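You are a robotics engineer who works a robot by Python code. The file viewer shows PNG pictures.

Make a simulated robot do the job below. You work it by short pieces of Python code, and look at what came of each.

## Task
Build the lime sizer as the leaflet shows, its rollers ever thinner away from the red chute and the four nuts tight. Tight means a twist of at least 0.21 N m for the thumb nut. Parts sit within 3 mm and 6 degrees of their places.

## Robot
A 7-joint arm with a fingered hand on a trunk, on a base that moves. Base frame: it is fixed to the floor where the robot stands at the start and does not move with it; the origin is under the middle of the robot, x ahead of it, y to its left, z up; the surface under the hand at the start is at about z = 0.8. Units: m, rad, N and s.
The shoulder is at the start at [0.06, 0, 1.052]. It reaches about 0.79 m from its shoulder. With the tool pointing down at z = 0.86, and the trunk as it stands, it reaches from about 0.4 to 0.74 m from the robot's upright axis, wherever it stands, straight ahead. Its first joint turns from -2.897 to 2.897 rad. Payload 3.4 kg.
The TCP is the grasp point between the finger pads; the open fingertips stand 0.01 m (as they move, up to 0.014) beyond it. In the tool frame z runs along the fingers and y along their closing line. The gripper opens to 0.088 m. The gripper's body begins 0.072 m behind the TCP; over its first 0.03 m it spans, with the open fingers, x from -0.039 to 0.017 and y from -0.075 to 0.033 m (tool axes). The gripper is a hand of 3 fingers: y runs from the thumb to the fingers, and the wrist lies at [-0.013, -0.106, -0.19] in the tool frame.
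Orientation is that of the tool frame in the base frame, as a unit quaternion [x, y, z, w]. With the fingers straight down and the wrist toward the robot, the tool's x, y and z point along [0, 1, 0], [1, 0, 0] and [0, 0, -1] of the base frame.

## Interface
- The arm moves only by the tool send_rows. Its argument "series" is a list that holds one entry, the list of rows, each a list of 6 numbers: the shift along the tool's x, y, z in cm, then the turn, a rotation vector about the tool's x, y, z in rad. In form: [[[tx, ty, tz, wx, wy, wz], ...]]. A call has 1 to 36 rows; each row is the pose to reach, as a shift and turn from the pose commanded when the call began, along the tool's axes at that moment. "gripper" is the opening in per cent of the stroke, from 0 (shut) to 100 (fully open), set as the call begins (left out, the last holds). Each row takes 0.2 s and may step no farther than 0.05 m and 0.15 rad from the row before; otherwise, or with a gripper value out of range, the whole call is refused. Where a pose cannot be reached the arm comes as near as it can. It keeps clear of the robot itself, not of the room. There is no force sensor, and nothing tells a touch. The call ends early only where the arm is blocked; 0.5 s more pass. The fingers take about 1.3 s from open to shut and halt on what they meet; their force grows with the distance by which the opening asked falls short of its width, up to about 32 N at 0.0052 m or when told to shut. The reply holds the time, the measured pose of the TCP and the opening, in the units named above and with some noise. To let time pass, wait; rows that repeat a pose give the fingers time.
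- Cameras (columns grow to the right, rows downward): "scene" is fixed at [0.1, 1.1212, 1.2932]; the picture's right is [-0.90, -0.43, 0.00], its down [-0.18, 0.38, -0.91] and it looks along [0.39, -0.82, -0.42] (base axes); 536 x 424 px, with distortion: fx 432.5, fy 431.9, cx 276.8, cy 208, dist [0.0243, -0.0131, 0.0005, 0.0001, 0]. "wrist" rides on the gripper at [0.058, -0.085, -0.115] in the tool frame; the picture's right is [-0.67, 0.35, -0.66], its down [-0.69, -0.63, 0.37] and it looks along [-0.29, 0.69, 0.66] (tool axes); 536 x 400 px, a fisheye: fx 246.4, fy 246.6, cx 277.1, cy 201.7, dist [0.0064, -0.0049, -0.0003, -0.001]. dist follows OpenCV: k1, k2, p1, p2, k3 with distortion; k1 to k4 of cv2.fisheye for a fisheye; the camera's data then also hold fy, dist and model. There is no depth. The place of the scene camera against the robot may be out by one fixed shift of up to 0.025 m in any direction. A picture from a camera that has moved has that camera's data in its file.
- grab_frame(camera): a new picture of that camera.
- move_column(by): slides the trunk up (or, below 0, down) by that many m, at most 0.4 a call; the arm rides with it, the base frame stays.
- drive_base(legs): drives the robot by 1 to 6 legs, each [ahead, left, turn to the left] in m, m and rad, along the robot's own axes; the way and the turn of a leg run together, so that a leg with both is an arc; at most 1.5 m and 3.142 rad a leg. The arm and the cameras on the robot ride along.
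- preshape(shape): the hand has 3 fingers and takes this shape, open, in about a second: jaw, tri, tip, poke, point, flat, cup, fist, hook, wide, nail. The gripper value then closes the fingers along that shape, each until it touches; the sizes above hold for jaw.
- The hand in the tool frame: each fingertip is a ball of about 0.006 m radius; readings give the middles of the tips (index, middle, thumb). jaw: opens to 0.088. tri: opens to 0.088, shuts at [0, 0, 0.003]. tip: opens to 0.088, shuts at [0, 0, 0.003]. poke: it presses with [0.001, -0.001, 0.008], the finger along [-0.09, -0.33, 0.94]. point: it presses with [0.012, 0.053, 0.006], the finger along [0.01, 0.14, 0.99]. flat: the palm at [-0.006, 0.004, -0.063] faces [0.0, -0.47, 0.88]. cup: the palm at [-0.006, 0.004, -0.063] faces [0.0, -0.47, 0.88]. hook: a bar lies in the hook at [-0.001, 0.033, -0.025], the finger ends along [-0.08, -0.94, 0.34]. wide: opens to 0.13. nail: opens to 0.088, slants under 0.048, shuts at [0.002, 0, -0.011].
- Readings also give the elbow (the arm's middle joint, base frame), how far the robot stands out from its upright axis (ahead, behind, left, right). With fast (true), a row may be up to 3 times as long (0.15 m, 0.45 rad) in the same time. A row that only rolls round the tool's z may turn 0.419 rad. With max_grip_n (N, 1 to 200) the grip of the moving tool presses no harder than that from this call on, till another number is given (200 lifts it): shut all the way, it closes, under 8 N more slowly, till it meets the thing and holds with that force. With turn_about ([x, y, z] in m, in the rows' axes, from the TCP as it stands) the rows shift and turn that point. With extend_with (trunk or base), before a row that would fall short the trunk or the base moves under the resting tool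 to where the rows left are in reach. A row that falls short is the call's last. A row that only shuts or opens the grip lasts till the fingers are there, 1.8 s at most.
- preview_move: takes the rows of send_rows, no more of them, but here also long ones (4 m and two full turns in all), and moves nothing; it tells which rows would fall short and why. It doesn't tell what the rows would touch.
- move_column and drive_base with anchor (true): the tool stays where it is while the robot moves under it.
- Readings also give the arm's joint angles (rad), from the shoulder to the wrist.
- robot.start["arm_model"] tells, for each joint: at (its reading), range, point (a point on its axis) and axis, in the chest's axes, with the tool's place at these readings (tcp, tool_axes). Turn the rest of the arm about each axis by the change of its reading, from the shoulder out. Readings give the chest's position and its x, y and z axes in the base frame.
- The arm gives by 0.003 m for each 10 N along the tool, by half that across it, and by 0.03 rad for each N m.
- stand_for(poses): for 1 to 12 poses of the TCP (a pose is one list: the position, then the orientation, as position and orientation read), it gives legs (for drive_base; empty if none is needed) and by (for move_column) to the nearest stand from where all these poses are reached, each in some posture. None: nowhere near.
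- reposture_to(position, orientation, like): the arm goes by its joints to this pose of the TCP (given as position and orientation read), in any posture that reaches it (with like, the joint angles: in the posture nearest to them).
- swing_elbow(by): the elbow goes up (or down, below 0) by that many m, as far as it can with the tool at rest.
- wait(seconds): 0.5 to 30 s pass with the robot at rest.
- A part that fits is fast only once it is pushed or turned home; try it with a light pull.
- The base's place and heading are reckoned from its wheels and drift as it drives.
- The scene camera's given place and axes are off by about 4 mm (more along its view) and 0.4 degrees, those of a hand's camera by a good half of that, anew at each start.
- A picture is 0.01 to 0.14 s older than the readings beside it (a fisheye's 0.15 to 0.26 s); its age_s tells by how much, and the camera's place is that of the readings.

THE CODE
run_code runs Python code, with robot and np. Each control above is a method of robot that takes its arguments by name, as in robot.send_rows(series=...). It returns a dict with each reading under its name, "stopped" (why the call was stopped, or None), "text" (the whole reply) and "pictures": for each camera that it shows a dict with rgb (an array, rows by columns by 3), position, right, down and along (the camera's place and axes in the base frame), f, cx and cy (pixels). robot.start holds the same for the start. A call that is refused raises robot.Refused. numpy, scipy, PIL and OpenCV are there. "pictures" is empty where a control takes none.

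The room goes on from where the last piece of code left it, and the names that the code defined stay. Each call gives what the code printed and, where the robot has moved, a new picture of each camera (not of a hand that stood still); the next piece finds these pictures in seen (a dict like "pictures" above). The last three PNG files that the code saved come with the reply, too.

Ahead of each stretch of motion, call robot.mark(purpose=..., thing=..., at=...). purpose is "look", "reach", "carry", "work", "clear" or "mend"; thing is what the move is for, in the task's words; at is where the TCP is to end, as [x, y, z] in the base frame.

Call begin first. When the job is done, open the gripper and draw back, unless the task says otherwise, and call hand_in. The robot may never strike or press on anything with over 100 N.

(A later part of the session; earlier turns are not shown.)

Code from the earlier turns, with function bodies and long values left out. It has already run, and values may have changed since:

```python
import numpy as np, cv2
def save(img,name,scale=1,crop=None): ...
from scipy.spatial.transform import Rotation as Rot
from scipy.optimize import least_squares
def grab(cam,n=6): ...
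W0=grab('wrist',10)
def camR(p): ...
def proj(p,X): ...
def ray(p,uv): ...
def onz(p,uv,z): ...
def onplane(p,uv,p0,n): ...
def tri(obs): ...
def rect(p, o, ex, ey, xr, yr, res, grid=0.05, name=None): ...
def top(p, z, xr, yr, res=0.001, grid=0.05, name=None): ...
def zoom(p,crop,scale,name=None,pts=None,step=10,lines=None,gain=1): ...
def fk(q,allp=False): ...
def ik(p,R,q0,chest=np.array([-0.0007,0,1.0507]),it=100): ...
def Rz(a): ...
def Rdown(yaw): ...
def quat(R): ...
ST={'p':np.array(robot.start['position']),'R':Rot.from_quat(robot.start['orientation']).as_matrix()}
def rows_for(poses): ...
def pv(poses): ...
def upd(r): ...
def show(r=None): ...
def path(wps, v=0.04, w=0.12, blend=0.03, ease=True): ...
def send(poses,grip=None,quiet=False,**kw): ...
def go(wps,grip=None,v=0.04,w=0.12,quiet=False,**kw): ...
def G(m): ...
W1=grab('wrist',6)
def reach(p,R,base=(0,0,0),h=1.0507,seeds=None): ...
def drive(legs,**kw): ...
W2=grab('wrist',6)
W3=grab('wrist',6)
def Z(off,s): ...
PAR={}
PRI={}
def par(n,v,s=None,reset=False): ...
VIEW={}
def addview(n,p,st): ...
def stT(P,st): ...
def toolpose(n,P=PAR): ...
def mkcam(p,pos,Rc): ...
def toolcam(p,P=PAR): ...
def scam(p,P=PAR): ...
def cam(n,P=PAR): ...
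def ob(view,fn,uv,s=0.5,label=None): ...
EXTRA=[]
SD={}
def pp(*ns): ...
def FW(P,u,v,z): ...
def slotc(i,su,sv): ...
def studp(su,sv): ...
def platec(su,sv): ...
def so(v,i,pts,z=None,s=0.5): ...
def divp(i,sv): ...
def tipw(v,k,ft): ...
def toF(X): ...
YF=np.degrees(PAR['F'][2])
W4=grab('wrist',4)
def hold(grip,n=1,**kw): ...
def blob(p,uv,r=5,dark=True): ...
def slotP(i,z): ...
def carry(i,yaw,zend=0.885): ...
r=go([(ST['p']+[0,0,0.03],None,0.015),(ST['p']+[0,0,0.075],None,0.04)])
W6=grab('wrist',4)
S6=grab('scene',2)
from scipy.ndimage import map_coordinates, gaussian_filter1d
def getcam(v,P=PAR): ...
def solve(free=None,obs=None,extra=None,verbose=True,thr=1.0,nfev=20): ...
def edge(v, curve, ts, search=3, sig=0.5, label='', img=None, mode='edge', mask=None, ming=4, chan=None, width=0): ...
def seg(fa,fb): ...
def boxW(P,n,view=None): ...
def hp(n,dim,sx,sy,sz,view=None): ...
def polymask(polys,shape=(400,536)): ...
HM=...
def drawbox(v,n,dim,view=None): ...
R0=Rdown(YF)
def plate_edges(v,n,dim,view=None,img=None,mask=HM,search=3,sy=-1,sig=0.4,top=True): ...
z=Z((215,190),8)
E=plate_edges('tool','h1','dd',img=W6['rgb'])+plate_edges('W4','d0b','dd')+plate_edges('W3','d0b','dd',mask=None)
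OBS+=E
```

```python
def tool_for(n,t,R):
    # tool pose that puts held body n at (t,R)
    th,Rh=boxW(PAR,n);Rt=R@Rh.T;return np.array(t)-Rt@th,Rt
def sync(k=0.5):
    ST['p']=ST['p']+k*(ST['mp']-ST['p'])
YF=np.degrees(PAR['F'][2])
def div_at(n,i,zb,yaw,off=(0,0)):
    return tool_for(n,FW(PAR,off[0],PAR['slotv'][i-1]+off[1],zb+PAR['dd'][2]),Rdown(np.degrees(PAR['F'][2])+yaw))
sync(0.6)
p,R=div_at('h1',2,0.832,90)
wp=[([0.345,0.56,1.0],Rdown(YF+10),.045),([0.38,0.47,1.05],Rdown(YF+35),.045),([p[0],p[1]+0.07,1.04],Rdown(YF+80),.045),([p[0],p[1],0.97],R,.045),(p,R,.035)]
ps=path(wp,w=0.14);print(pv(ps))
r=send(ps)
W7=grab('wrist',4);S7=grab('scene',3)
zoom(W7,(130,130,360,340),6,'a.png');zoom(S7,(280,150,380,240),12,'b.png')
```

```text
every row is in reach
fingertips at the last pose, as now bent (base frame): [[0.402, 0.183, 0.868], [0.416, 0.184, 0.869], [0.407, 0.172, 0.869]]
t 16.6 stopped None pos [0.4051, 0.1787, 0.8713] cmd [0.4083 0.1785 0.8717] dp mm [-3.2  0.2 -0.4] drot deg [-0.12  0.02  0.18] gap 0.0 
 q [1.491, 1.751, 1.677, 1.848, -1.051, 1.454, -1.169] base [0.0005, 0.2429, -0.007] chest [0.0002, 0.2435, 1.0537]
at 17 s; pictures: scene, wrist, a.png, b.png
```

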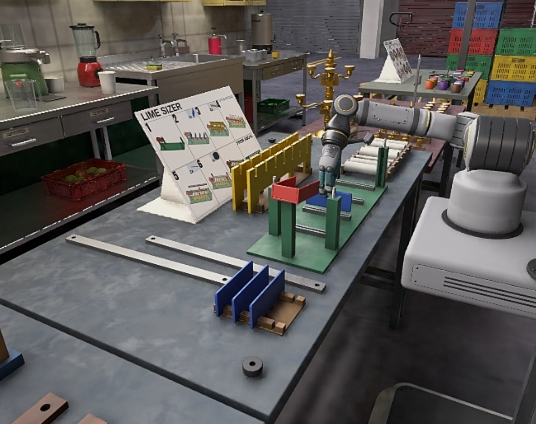

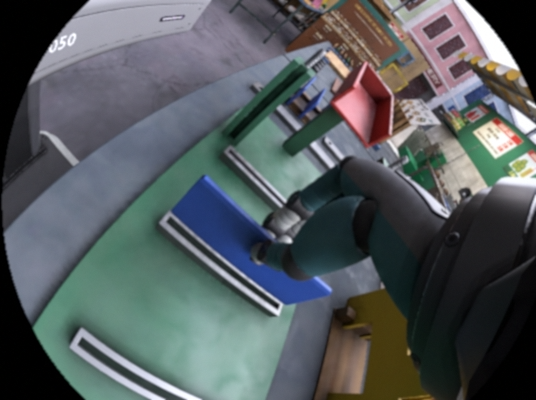

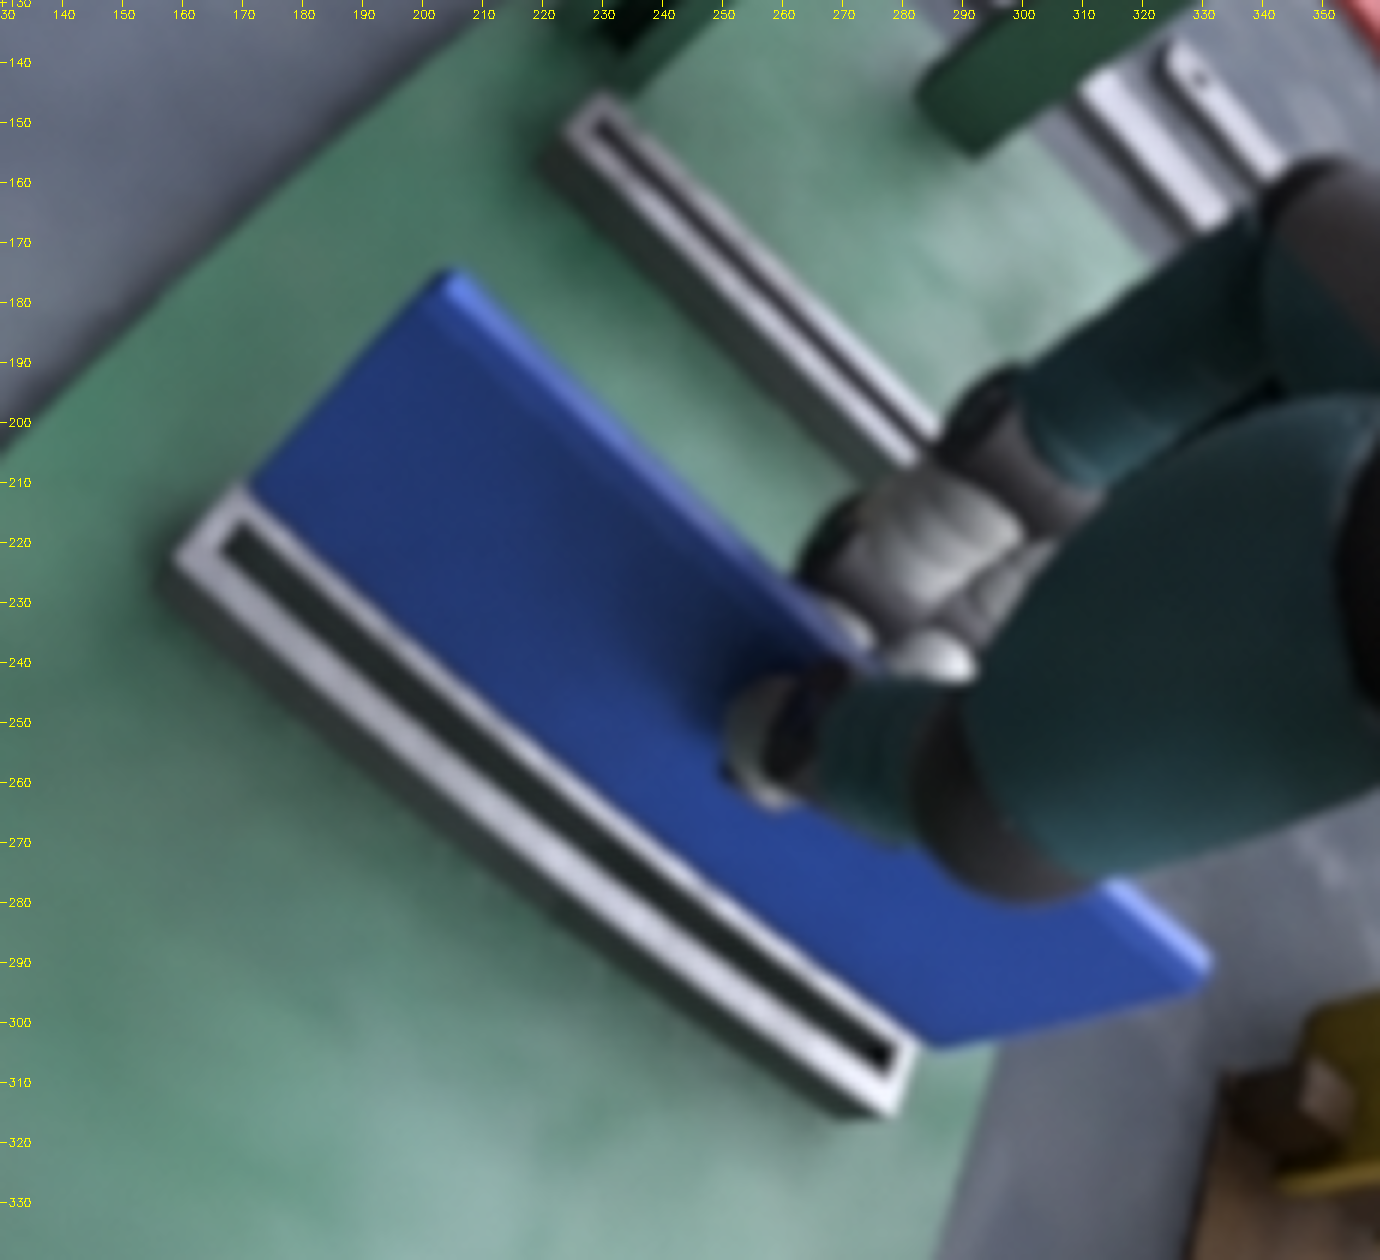

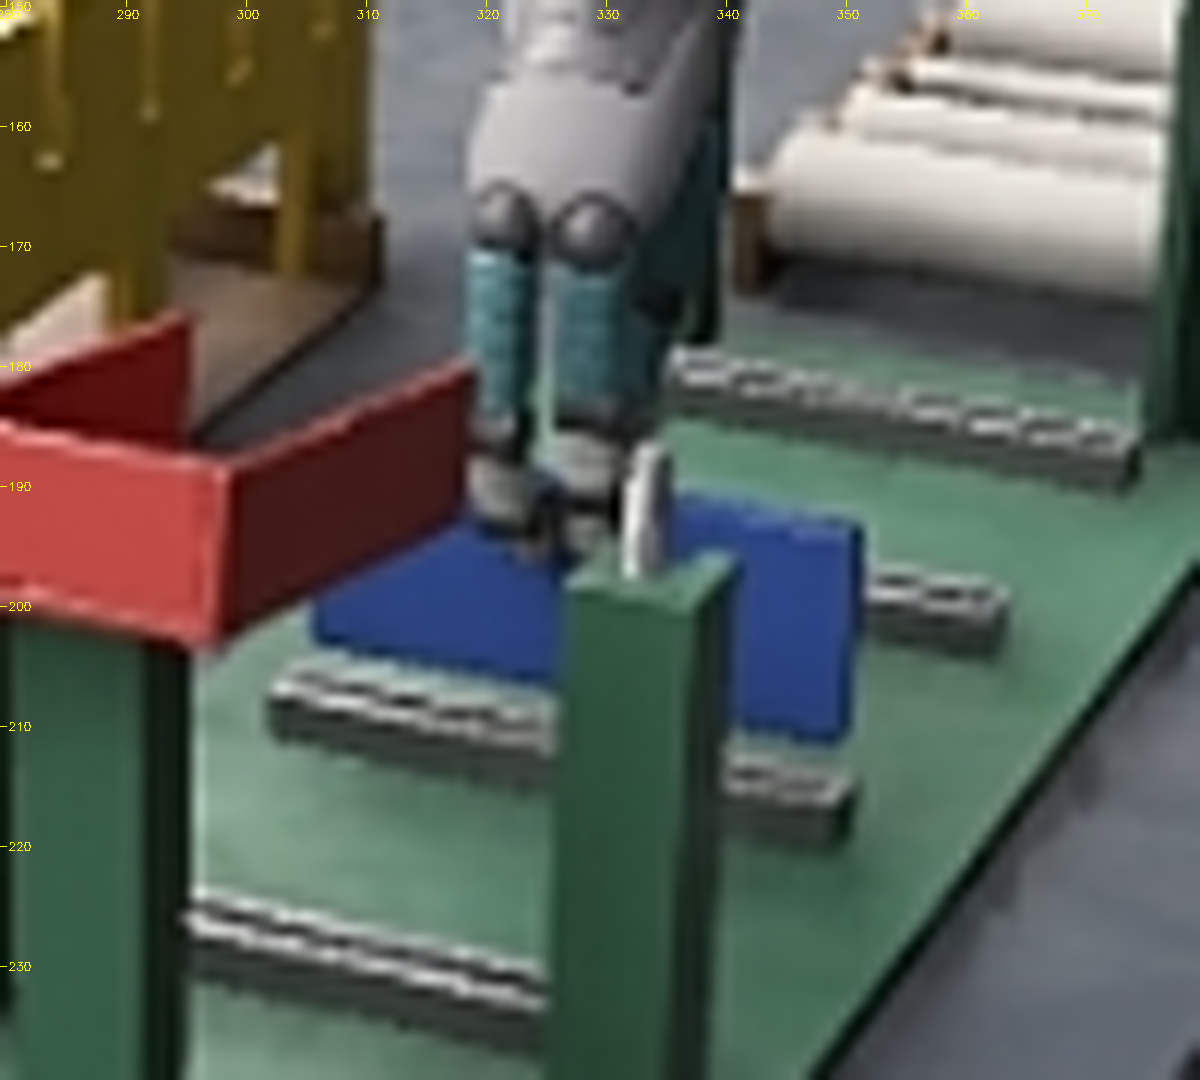

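```python
print(ST['r']['elbow'])
addview('W7',W7,1)
par('sin',[0.061,0.0033],[.003,.002])
def sloti(i,su,sv): return lambda P:FW(P,su*P['sin'][0],P['slotv'][i-1]+sv*P['sin'][1],P['slot'][2])
z=Z((130,130),6)
so('W7',2,[(921,1047),(894,1119),(238,479),(170,556)],z,.7);so('W7',1,[None,None,(604,90),(562,126)],z,.7)
for (su,sv),uv in zip([(1,1),(1,-1),(-1,1),(-1,-1)],[(900,1051),(887,1082),(243,518),(217,548)]):ob('W7',sloti(2,su,sv),z(*uv),.6,'in')
ob('W7','bB1',z(1203,77),.4)
so('W7',3,[None,None,(81.5,327.5),(70,346)],None,1)
solve()
def slot_edges(v,i,mask=HM,outer=(-1,1),search=1.5):
    E=[];t=np.linspace(.05,.95,24)
    for s in(-1,1):E+=edge(v,seg(sloti(i,-1,s),sloti(i,1,s)),t,search,.4,'in%d %d'%(i,s),mask=mask,ming=8)
    for s in outer:E+=edge(v,seg(slotc(i,-1,s),slotc(i,1,s)),t,search,.4,'out%d %d'%(i,s),mask=mask,ming=8)
    for s in(-1,1):
        E+=edge(v,seg(sloti(i,s,-1),sloti(i,s,1)),[.4,.6],search,.4,'inend',mask=mask,ming=8)
        E+=edge(v,seg(slotc(i,s,-1),slotc(i,s,1)),[.25,.5,.75],search,.4,'outend',mask=mask,ming=8)
    return E
OBS+=slot_edges('W7',2,outer=(-1,))+slot_edges('W7',1)+slot_edges('W7',3)
par('h2',PAR['h1'],[.003,.003,.003,.1,.1,.1])
OBS+=plate_edges('tool','h2','dd',img=W7['rgb'],top=False)
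E=edge('tool',seg(hp('h2','dd',-1,1,0),hp('h2','dd',1,1,0)),np.linspace(.55,.96,14),2,1.0,'topfar',W7['rgb'],'edge',HM)
OBS+=E
EXTRA.append(lambda P:(P['h2']-P['h1'])/np.array([.0005]*3+[.01]*3))
z=Z((280,150),12)
ob('S',hp('h2','dd',1,1,1,'W7'),z(842,746),.4,'h2');ob('S',hp('h2','dd',-1,1,1,'W7'),z(311,641),.4,'h2');ob('S',hp('h2','dd',1,0,0,'W7'),z(863,521),.4,'h2')
solve();pp('he','dd','h1','h2','F','slot','sin','slotv','v_W7','sc')
def rel(n,view,dim='dd'):
    return np.array([toF(hp(n,dim,sx,0,sz,view)(PAR)) for sz in(1,0) for sx in(-1,1)])
print(rel('h2','W7'))
L=drawbox('tool','h2','dd')+[proj(cam('W7'),seg(sloti(2,-1,s),sloti(2,1,s))(PAR,np.linspace(0,1,20))) for s in(-1,1)]
zoom(W7,(130,130,360,340),6,'a.png',lines=L)
```

```text
[0.1157, -0.0093, 1.0122]
rms 0.509
   W1 slot3 -1 1 [112.1 304.4] [0.9 0.5]
   W2 slot3 1 -1 [262.6 327.4] [-0.8 -0.7]
   W3 d0 b+ [155.2 256.8] [-1.2  0.3]
   tool tip0 [269.2 223.2] [-1.7 -0.3]
   tool tip1 [282.4 237.2] [-1.8 -2.3]
   tool tip2 [251.6 264. ] [0.2 3.3]
   tool t+ [202.4 176.1] [-1.  -1.2]
   S tip0 [265.4 244.2] [ 0.8 -1.2]
   S d0 b+ [269.6 335.4] [-0.6 -1.2]
   W4 d0 t- [325.9 291.9] [ 2.  -0.1]
   W7 slot2 1 1 [283.1 304.1] [ 1.  -2.4]
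   W7 slot3 -1 1 [ 81.5 327.5] [-0.7 -1.3]
   W7 slot3 -1 -1 [ 70. 346.] [-1.8  0.4]
rms 0.426
   W1 slot3 -1 1 [112.1 304.4] [1.1 0.5]
   W3 d0 b+ [155.2 256.8] [-1.2  0.3]
   tool tip0 [269.2 223.2] [-1.7 -0.2]
   tool tip1 [282.4 237.2] [-1.8 -2.2]
   tool tip2 [251.6 264. ] [0.2 3.3]
   tool b- [287.1 303.7] [-1.1  0.4]
   tool t+ [202.4 176.1] [-0.9 -1.3]
   S tip0 [265.4 244.2] [ 0.8 -1.2]
   S d0 b+ [269.6 335.4] [-0.7 -1.1]
   W4 d0 t- [325.9 291.9] [ 2.2 -0.1]
   W7 slot2 1 1 [283.1 304.1] [ 0.6 -2.7]
   W7 slot2 -1 1 [169.2 209.4] [ 0.8 -0.7]
   W7 slot3 -1 1 [ 81.5 327.5] [-0.7 -1. ]
   W7 slot3 -1 -1 [ 70. 346.] [-1.9  0.8]
he [ 0.0011 -0.0029 -0.0023  0.0035 -0.0064  0.0008] +- [0.0007 0.0006 0.0008 0.0015 0.0014 0.0018]
dd [0.1205 0.0052 0.0474] +- [0.0006 0.0005 0.0005]
h1 [-0.0011  0.0004 -0.0071  0.0657 -0.0181 -0.0186] +- [0.0006 0.0006 0.0008 0.0084 0.0052 0.0044]
h2 [-0.0014  0.0005 -0.0067  0.0753 -0.0141 -0.0199] +- [0.0006 0.0006 0.0008 0.0097 0.006  0.0048]
F [ 0.4083  0.1243 -0.0293] +- [0.0007 0.0006 0.0019]
slot [0.0643 0.008  0.8166] +- [0.0002 0.0001 0.0008]
sin [0.0607 0.0029] +- [0.0002 0.0001]
slotv [ 0.1614  0.0534 -0.0546 -0.1625] +- [0.0005 0.0004 0.0004 0.0006]
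v_W7 [-0.     -0.      0.001   0.0002 -0.0011 -0.    ] +- [0.0005 0.0006 0.0004 0.0014 0.0014 0.0011]
sc [-0.0081  0.007  -0.0004  0.0057 -0.0007 -0.0002] +- [0.0017 0.0018 0.002  0.0015 0.002  0.0018]
[[ 0.057   0.0544  0.8298]
 [-0.0635  0.0541  0.8302]
 [ 0.0571  0.0546  0.8772]
 [-0.0634  0.0543  0.8776]]
at 17 s; pictures: a.png
```

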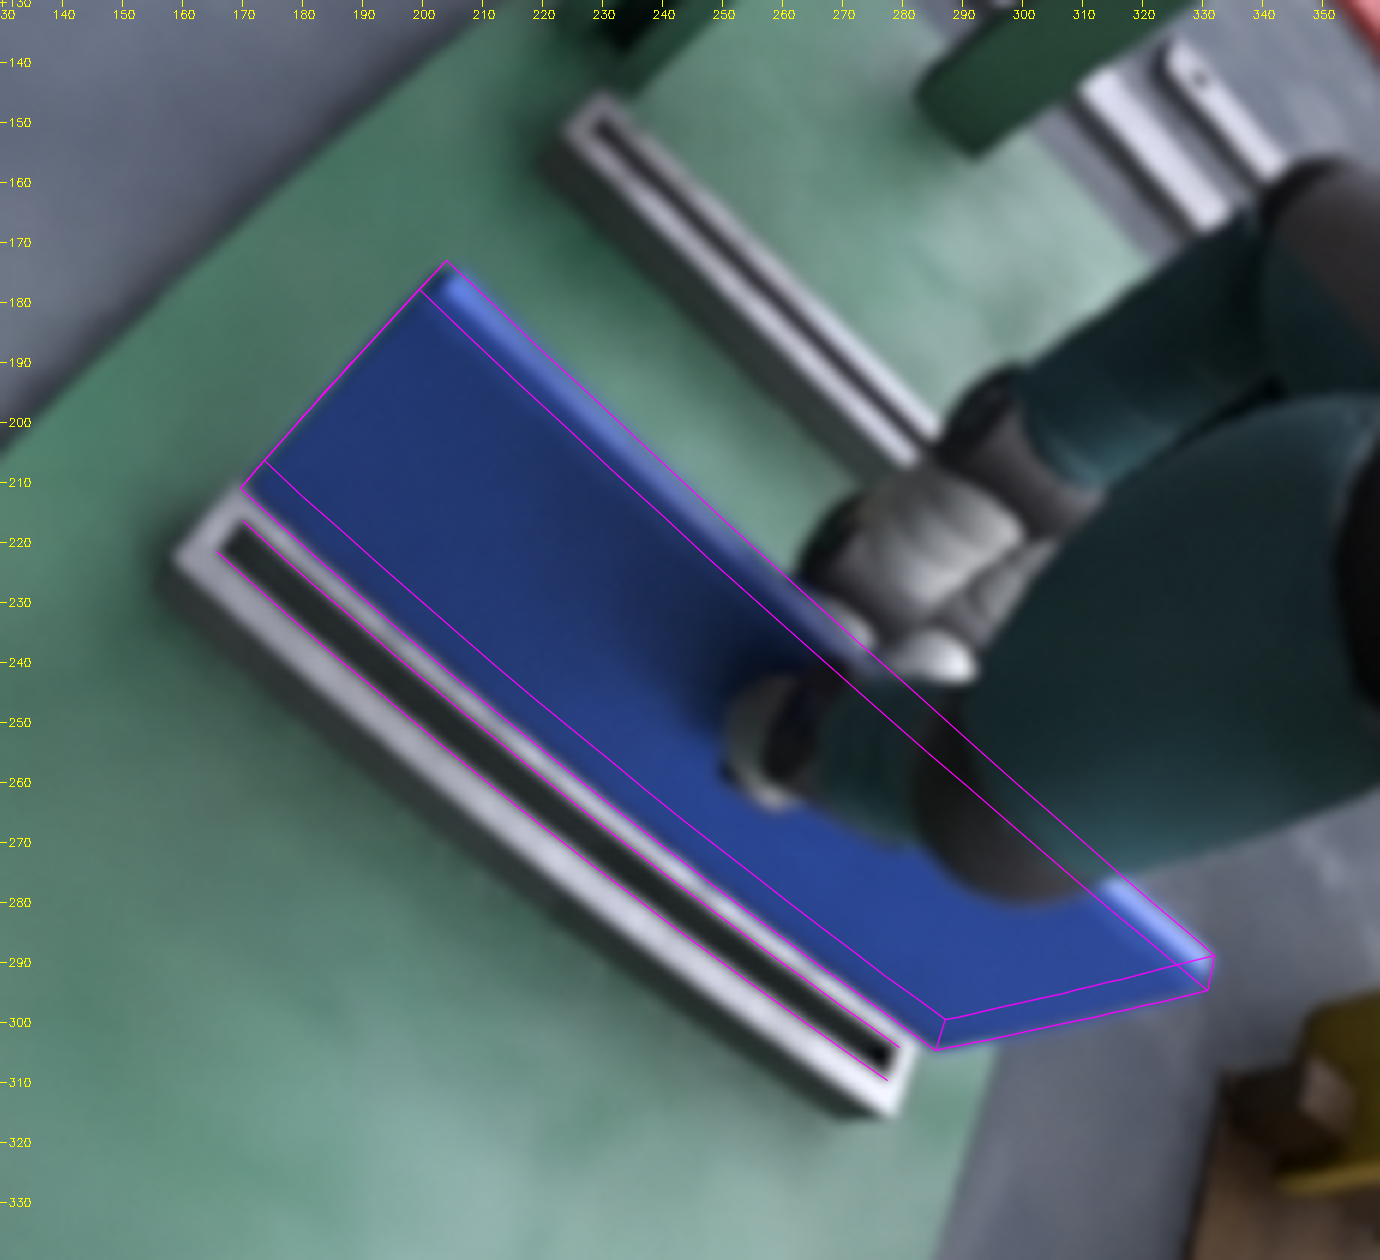

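```python
def corr(n,view,t,R,ref=np.zeros(3)):
    # commanded tool pose that takes held body n, as measured in view (taken at the present command), to (t,R)
    tb,Rb=boxW(PAR,n,view);D=R@Rb.T
    tt,Rt=toolpose(view)
    return ST['p']+(np.array(t)+D@(tt-tb)-tt),D@ST['R']
def divT(i,zb,yaw,off=(0,0)): return FW(PAR,off[0],PAR['slotv'][i-1]+off[1],zb+PAR['dd'][2]),Rdown(np.degrees(PAR['F'][2])+yaw)
OBS[:]=[o for o in OBS if not(o[0]=='W7' and o[4] in('slot2 1 1','slot2 -1 1','slot3 -1 1','slot3 -1 -1'))]
p,R=corr('h2','W7',*divT(2,0.8195,90))
r=go([(p+[0,0,0.004],R,0.008),(p,R,0.005)])
W8=grab('wrist',4);S8=grab('scene',3)
addview('W8',W8,1)
OBS+=slot_edges('W8',1,search=2)+slot_edges('W8',3,search=2)
t=np.linspace(.05,.95,24)
OBS+=edge('W8',seg(slotc(2,-1,-1),slotc(2,1,-1)),t,2,.4,'out',mask=HM)+edge('W8',seg(sloti(2,-1,-1),sloti(2,1,-1)),t,2,.4,'in',mask=HM)
for s in(-1,1):OBS+=edge('W8',seg(slotc(2,s,-1),slotc(2,s,1)),[.15,.3,.45],2,.4,'outend',mask=HM,ming=8)
solve(['v_W8','v_W7','F','slot','slotv','he','h1','h2'],thr=1.6);print(rel('h2','W8'),PAR['slotv'],PAR['slot'])
L=drawbox('tool','h2','dd')+[proj(cam('W8'),seg(sloti(2,-1,s),sloti(2,1,s))(PAR,np.linspace(0,1,20))) for s in(-1,1)]
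zoom(W8,(140,160,340,330),7,'a.png',lines=L);zoom(W8,(140,160,340,330),7,'b.png');zoom(S8,(290,180,370,230),12,'c.png')
```

```text
t 17.4 stopped None pos [0.4104, 0.1782, 0.8601] cmd [0.4115 0.1774 0.8613] dp mm [-1.1  0.8 -1.2] drot deg [-0.1  -0.16  0.08] gap 0.0 
 q [1.484, 1.763, 1.656, 1.829, -1.066, 1.438, -1.196] base [0.0005, 0.2429, -0.007] chest [0.0002, 0.2435, 1.0537]
rms 0.38
   tool tip0 [269.2 223.2] [-1.7 -0.2]
   tool tip1 [282.4 237.2] [-1.8 -2.2]
   tool tip2 [251.6 264. ] [0.2 3.3]
   W4 d0 t- [325.9 291.9] [ 2.2 -0.1]
[[ 0.0623  0.0528  0.8189]
 [-0.0582  0.0527  0.8181]
 [ 0.062   0.0529  0.8664]
 [-0.0585  0.0529  0.8655]] [ 0.1614  0.0533 -0.0547 -0.1626] [0.0643 0.0081 0.8166]
at 17 s; pictures: scene, wrist, a.png, b.png, c.png
```

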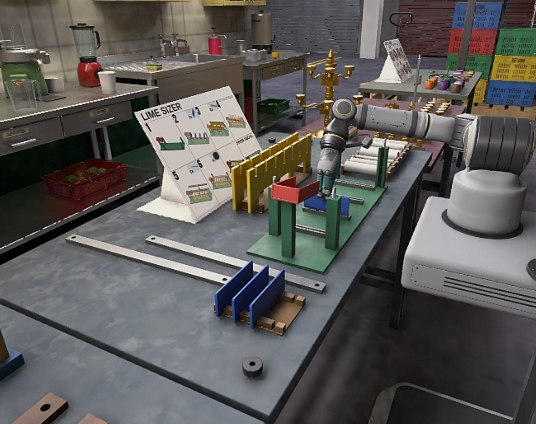

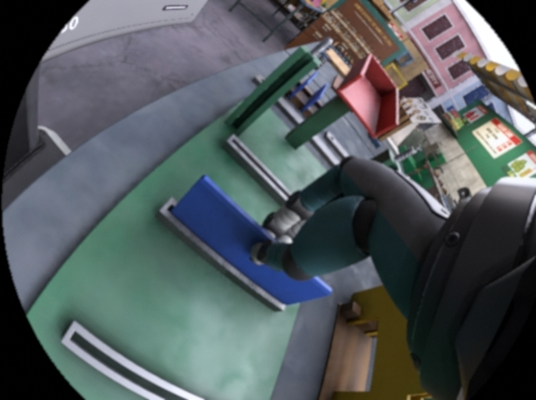

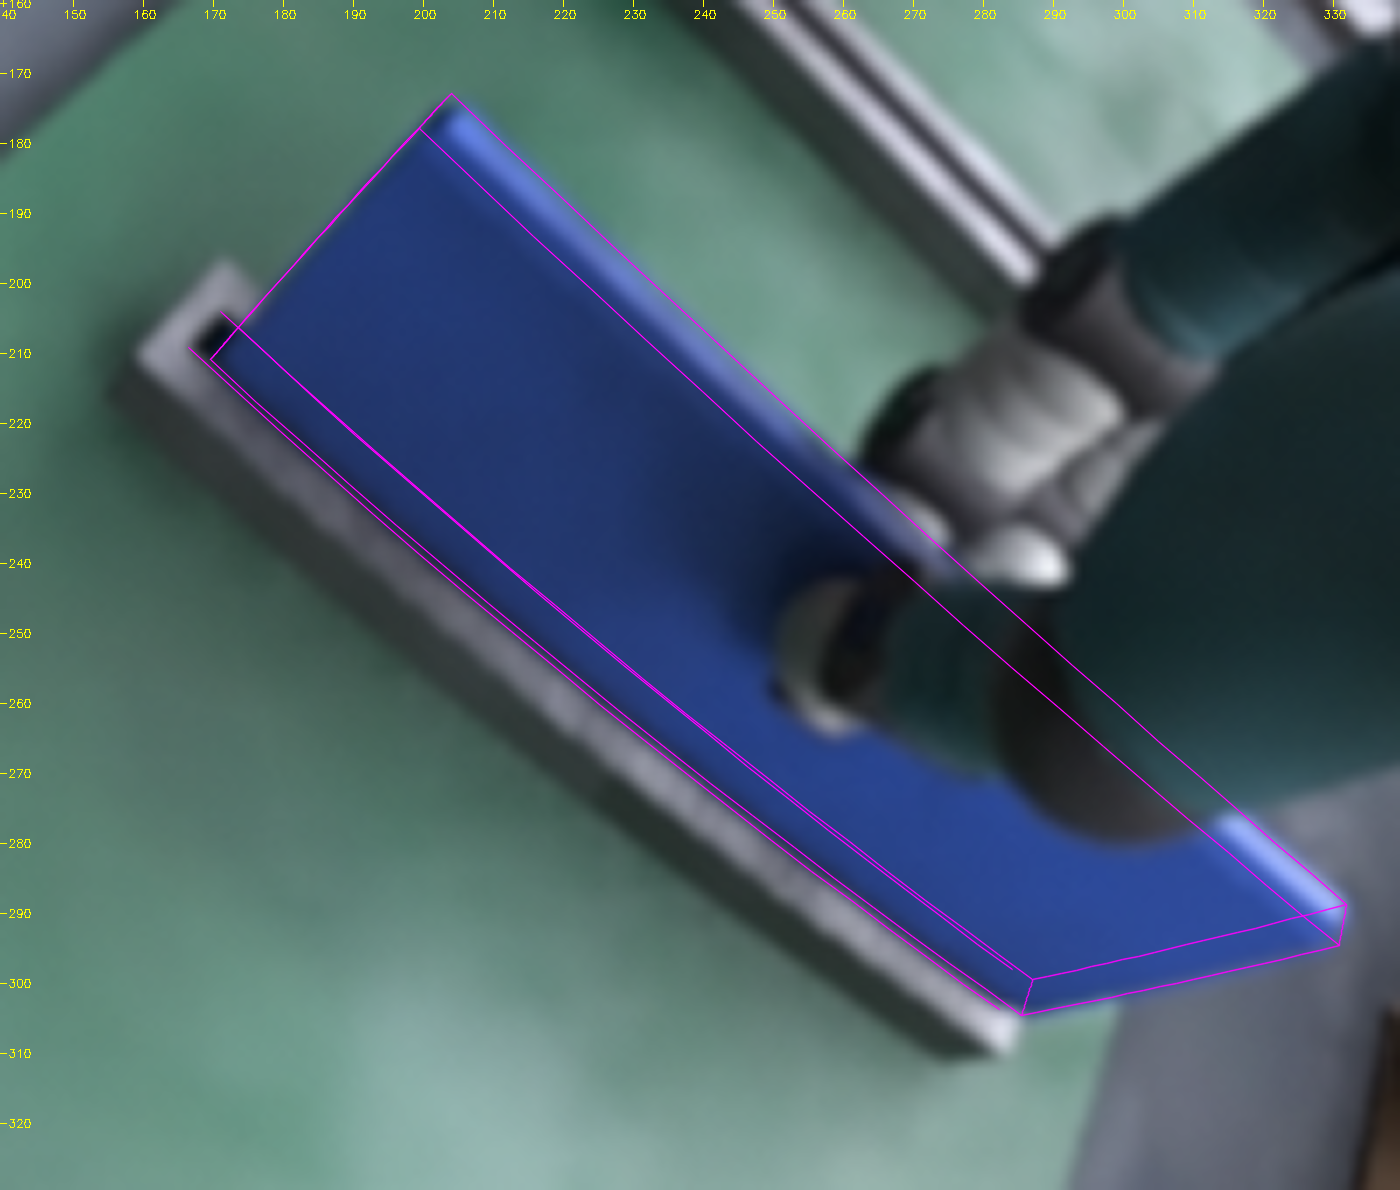

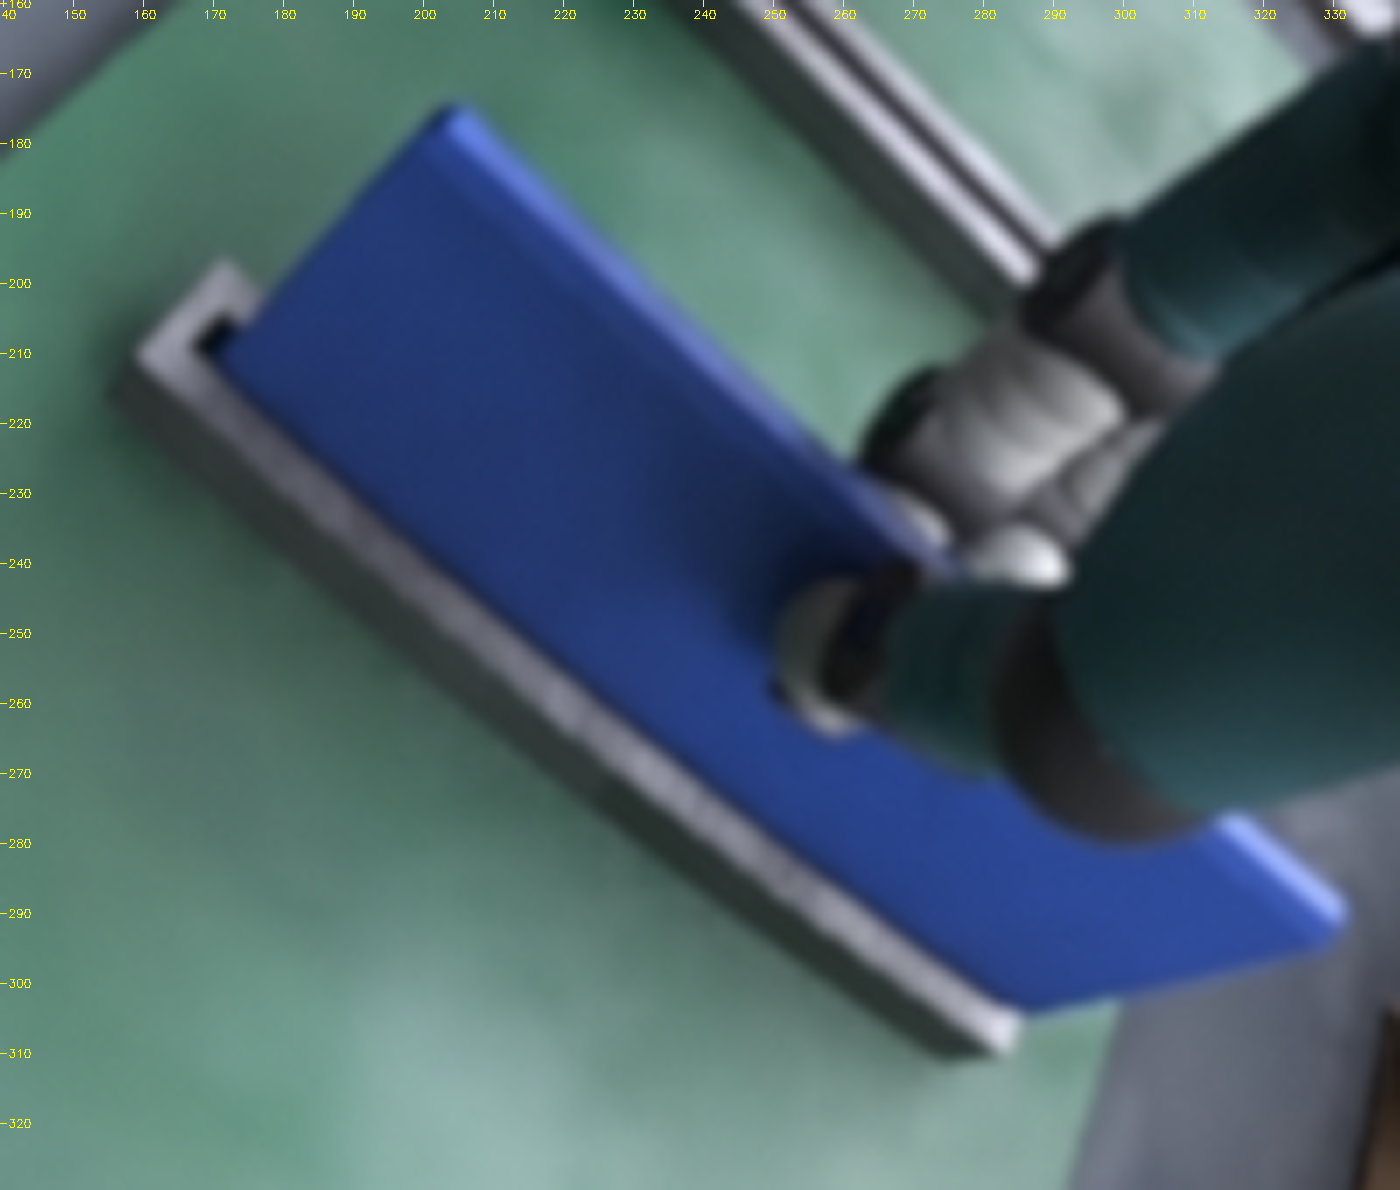

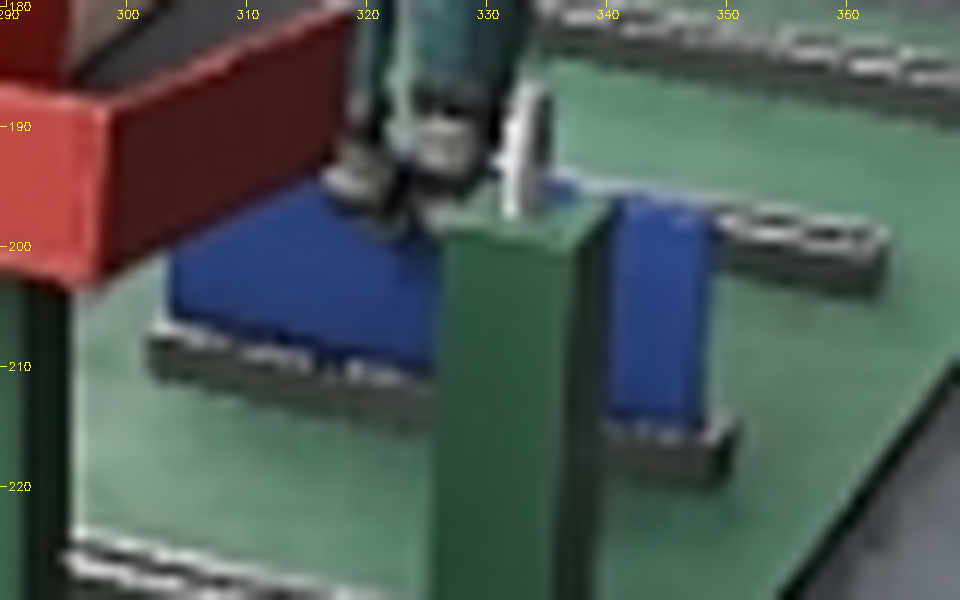

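```python
def fitview(name,W,i,others,outer_end=True,search=2):
    addview(name,W,1);E=[]
    for it in range(2):
        E=[]
        for j in others:E+=slot_edges(name,j,search=search)
        t=np.linspace(.05,.95,24)
        E+=edge(name,seg(slotc(i,-1,-1),slotc(i,1,-1)),t,search,.4,'out',mask=HM)
        for s in(-1,1):E+=edge(name,seg(slotc(i,s,-1),slotc(i,s,1)),[.15,.3,.45],search,.4,'outend',mask=HM,ming=8)
        solve(['v_'+name],E,[],verbose=it==1)
    return E
p,R=corr('h2','W8',*divT(2,0.8185,90))
r=send([(p,R),(p+[0,0,-0.001],R)])
W9=grab('wrist',4)
E=fitview('W9',W9,2,[1,3]);print(rel('h2','W9'))
zoom(W9,(140,160,340,330),7,'b.png')
```

```text
t 18.6 stopped None pos [0.408, 0.1785, 0.8597] cmd [0.4097 0.1779 0.8603] dp mm [-1.7  0.6 -0.6] drot deg [0.18 0.1  0.23] gap 0.0 
 q [1.487, 1.763, 1.653, 1.829, -1.059, 1.443, -1.192] base [0.0005, 0.2429, -0.007] chest [0.0003, 0.2435, 1.0537]
rms 0.266
   edge W9 outend 1 1.49 0.0
[[ 0.0596  0.0536  0.8204]
 [-0.0609  0.0535  0.8209]
 [ 0.0598  0.0535  0.8678]
 [-0.0607  0.0534  0.8684]]
at 19 s; pictures: scene, wrist, b.png
```

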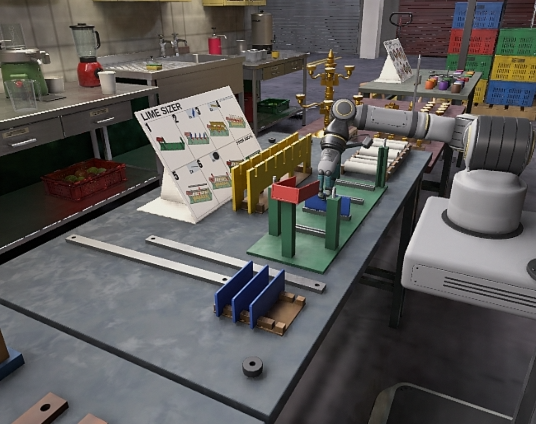

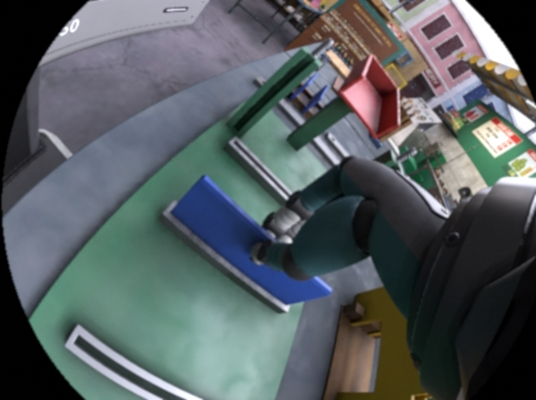

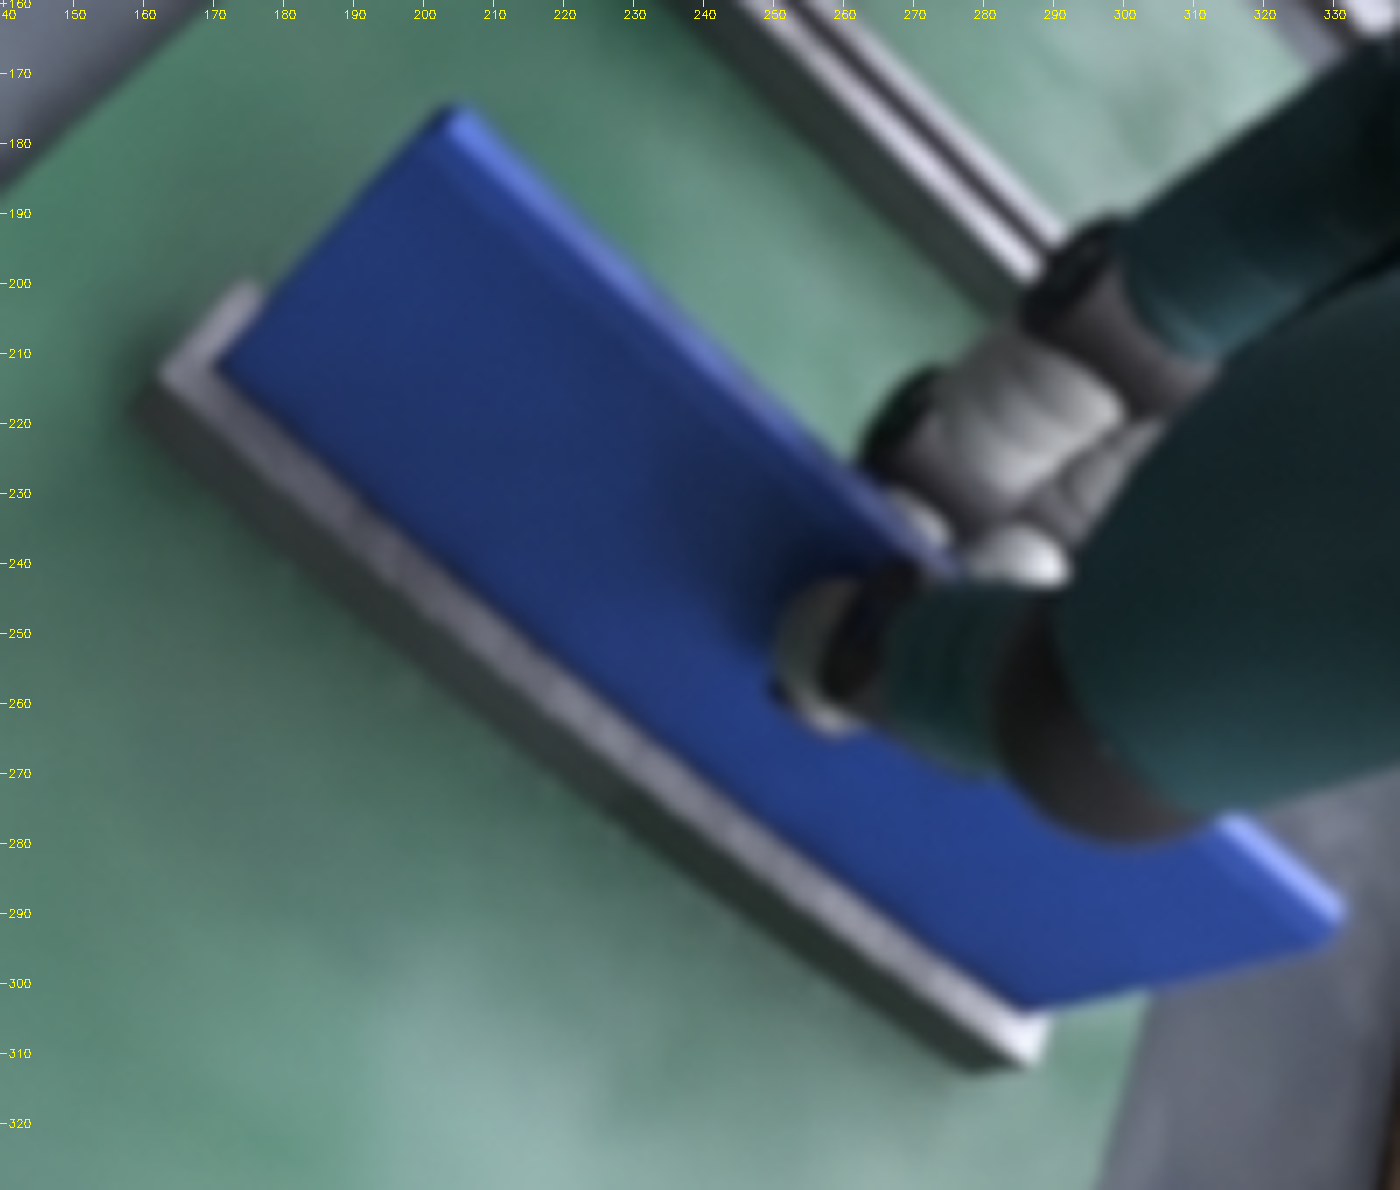

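```python
print(PAR['v_W9'],W9['position'],W8['position'],[np.abs(W9['ims'][0]-W9['ims'][k]).mean() for k in (1,2,3)])
robot.mark(purpose='work',thing='blue divider 1 into its slot',at=(ST['p']+[0,0,-0.012]).tolist())
r=go([(ST['p']+[0.0002,0,-0.012],None,0.003)],ease=False) if False else send([(ST['p']+[0.0002,0,-dz],ST['R']) for dz in(0.002,0.004,0.007,0.010,0.012)])
W10=grab('wrist',4);S10=grab('scene',2)
zoom(W10,(140,160,340,330),7,'b.png');zoom(S10,(290,180,370,230),12,'c.png')
```

```text
[-0.0014 -0.0006  0.0014  0.0004  0.0002 -0.0004] [0.3489 0.0878 0.9691] [0.3486 0.0861 0.9682] [np.float32(10.327012), np.float32(3.4954214), np.float32(3.6883178)]
t 19.9 stopped None pos [0.4089, 0.1781, 0.8495] cmd [0.4099 0.1779 0.8483] dp mm [-1.   0.2  1.2] drot deg [0.18 0.1  0.23] gap 0.0 
 q [1.487, 1.773, 1.628, 1.826, -1.073, 1.428, -1.208] base [0.0005, 0.2429, -0.007] chest [0.0001, 0.2435, 1.0537]
at 20 s; pictures: scene, wrist, b.png, c.png
```

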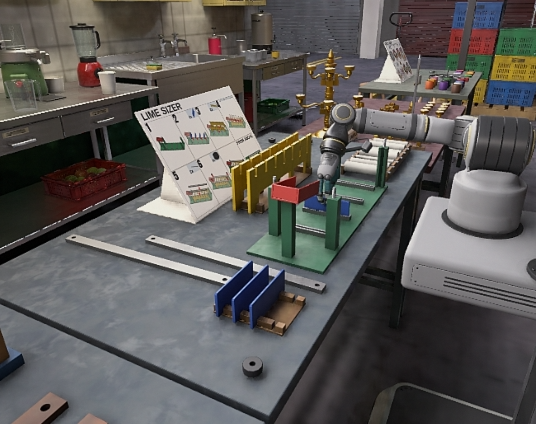

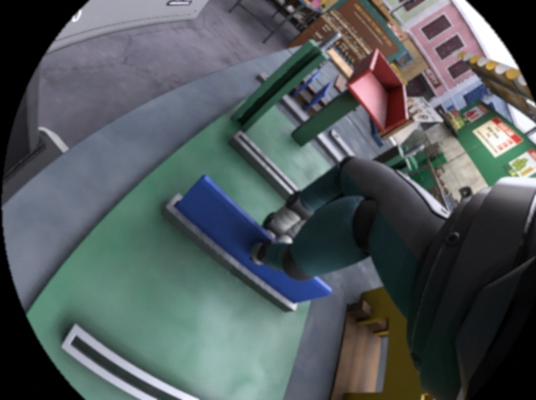

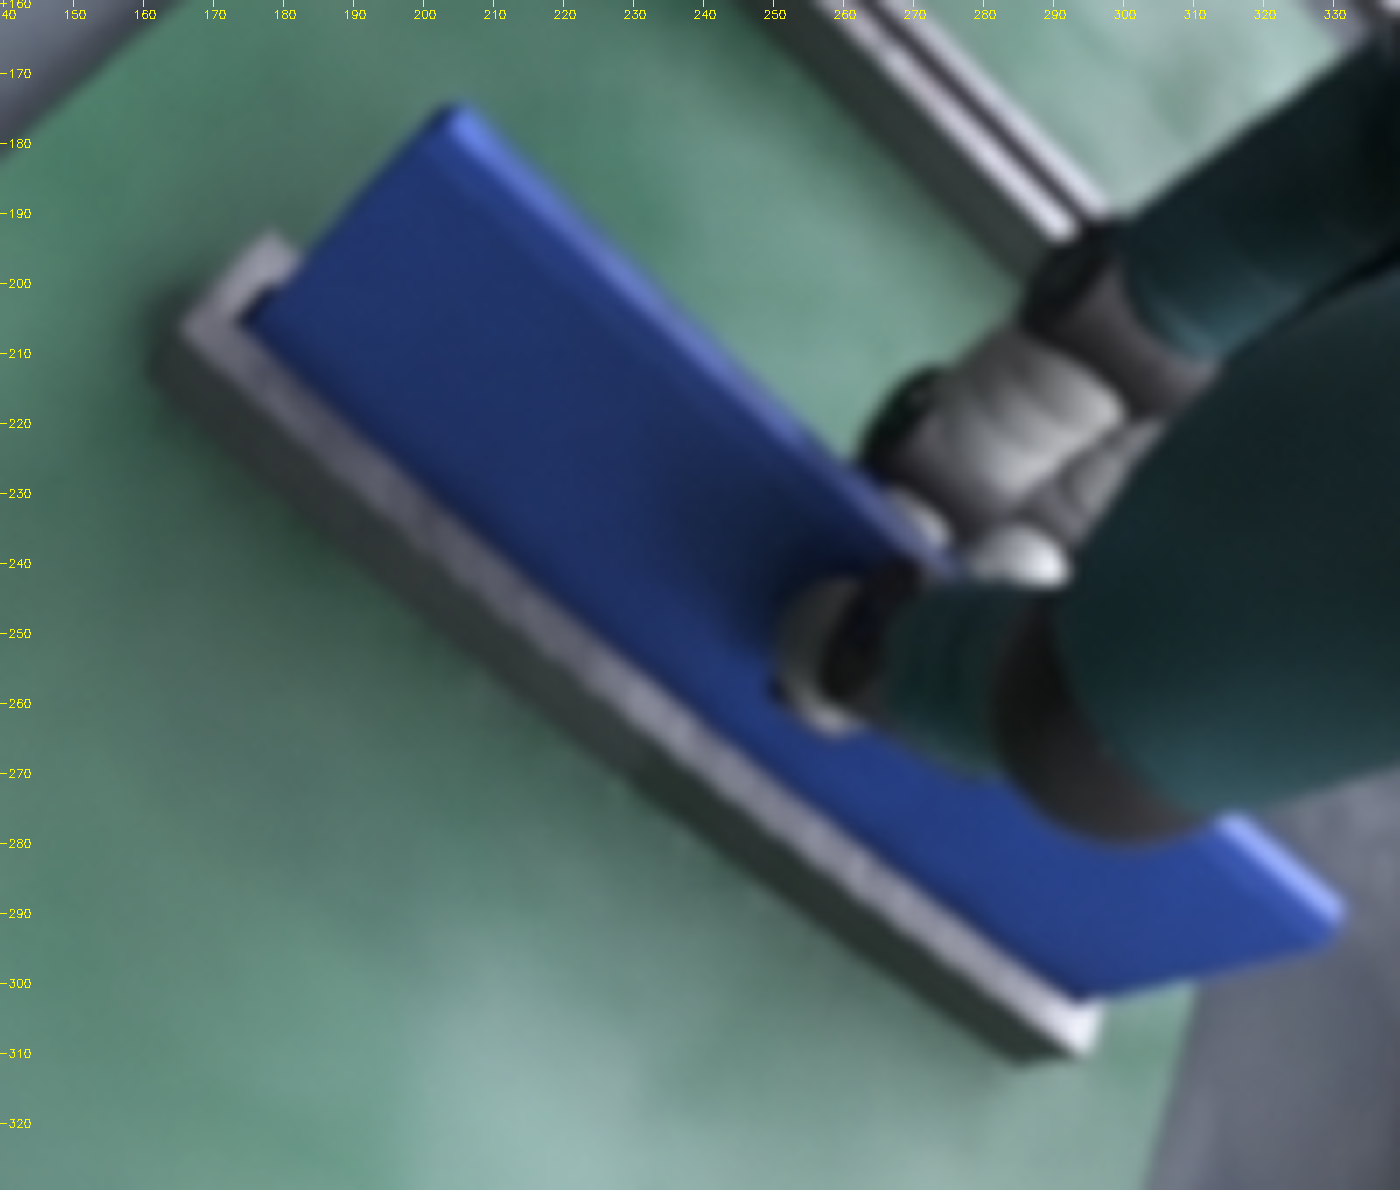

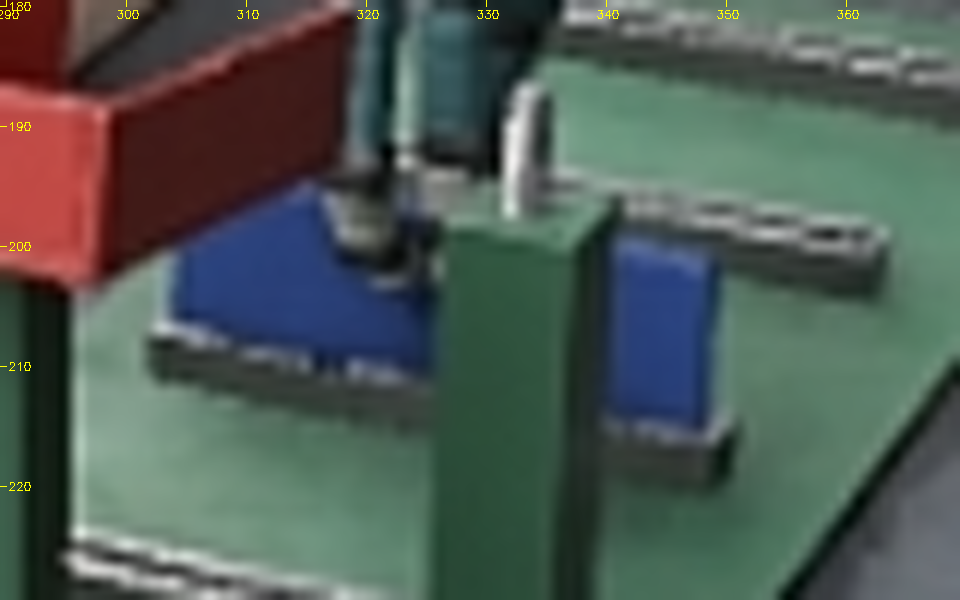

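```python
def grab(cam,n=4):
    ims=[];last=None
    for i in range(n+1):
        r=robot.grab_frame(camera=cam); last=r['pictures'][cam]; ims.append(last['rgb'].astype(np.float32))
    d=[np.abs(a-ims[-1]).mean() for a in ims[:-1]];ims=[a for a,e in zip(ims[1:],d[1:]+[0]) if e<=1.25*d[-1]]
    p=dict(last); p['ims']=ims; p['rgb']=np.clip(np.mean(ims,0),0,255).astype(np.uint8)
    return p
for W in (W0,W1,W2,W3,W4,W6,W7,W8,W9,W10):print([round(float(np.abs(a-W['ims'][-1]).mean()),1) for a in W['ims'][:-1]])
r=send([(ST['p']+[0,0,-dz],ST['R']) for dz in(0.003,0.006)])
W11=grab('wrist',3);S11=grab('scene',2)
E=fitview('W11',W11,2,[1,3]);print(rel('h2','W11'))
zoom(W11,(140,160,340,330),7,'b.png',lines=drawbox('tool','h2','dd'));zoom(S11,(290,180,370,230),12,'c.png')
```

```text
[3.1, 14.0, 6.6, 5.9, 3.2, 10.7, 11.4, 9.4, 6.3]
[5.0, 2.1, 6.3, 1.4, 3.8]
[5.5, 1.9, 3.0, 9.7, 0.8]
[1.5, 4.5, 2.7, 3.4, 2.1]
[1.3, 12.5, 1.3]
[0.9, 6.5, 6.6]
[2.6, 3.7, 3.1]
[12.5, 4.8, 16.7]
[3.7, 6.7, 0.8]
[12.5, 3.4, 1.3]
t 20.6 stopped None pos [0.4088, 0.1788, 0.8485] cmd [0.4099 0.1779 0.8423] dp mm [-1.1  0.9  6.2] drot deg [-0.05 -0.13  0.34] gap 0.0 
 q [1.487, 1.775, 1.625, 1.822, -1.073, 1.424, -1.215] base [0.0005, 0.2429, -0.007] chest [-0.0007, 0.2452, 1.0545]
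rms 0.983
   edge W11 in1 -1 5 0.85 0.07
   edge W11 out1 1 15 -2.25 0.09
[[ 0.06    0.0537  0.806 ]
 [-0.0604  0.0535  0.8064]
 [ 0.0602  0.0534  0.8534]
 [-0.0603  0.0532  0.8539]]
at 21 s; pictures: scene, wrist, b.png, c.png
```

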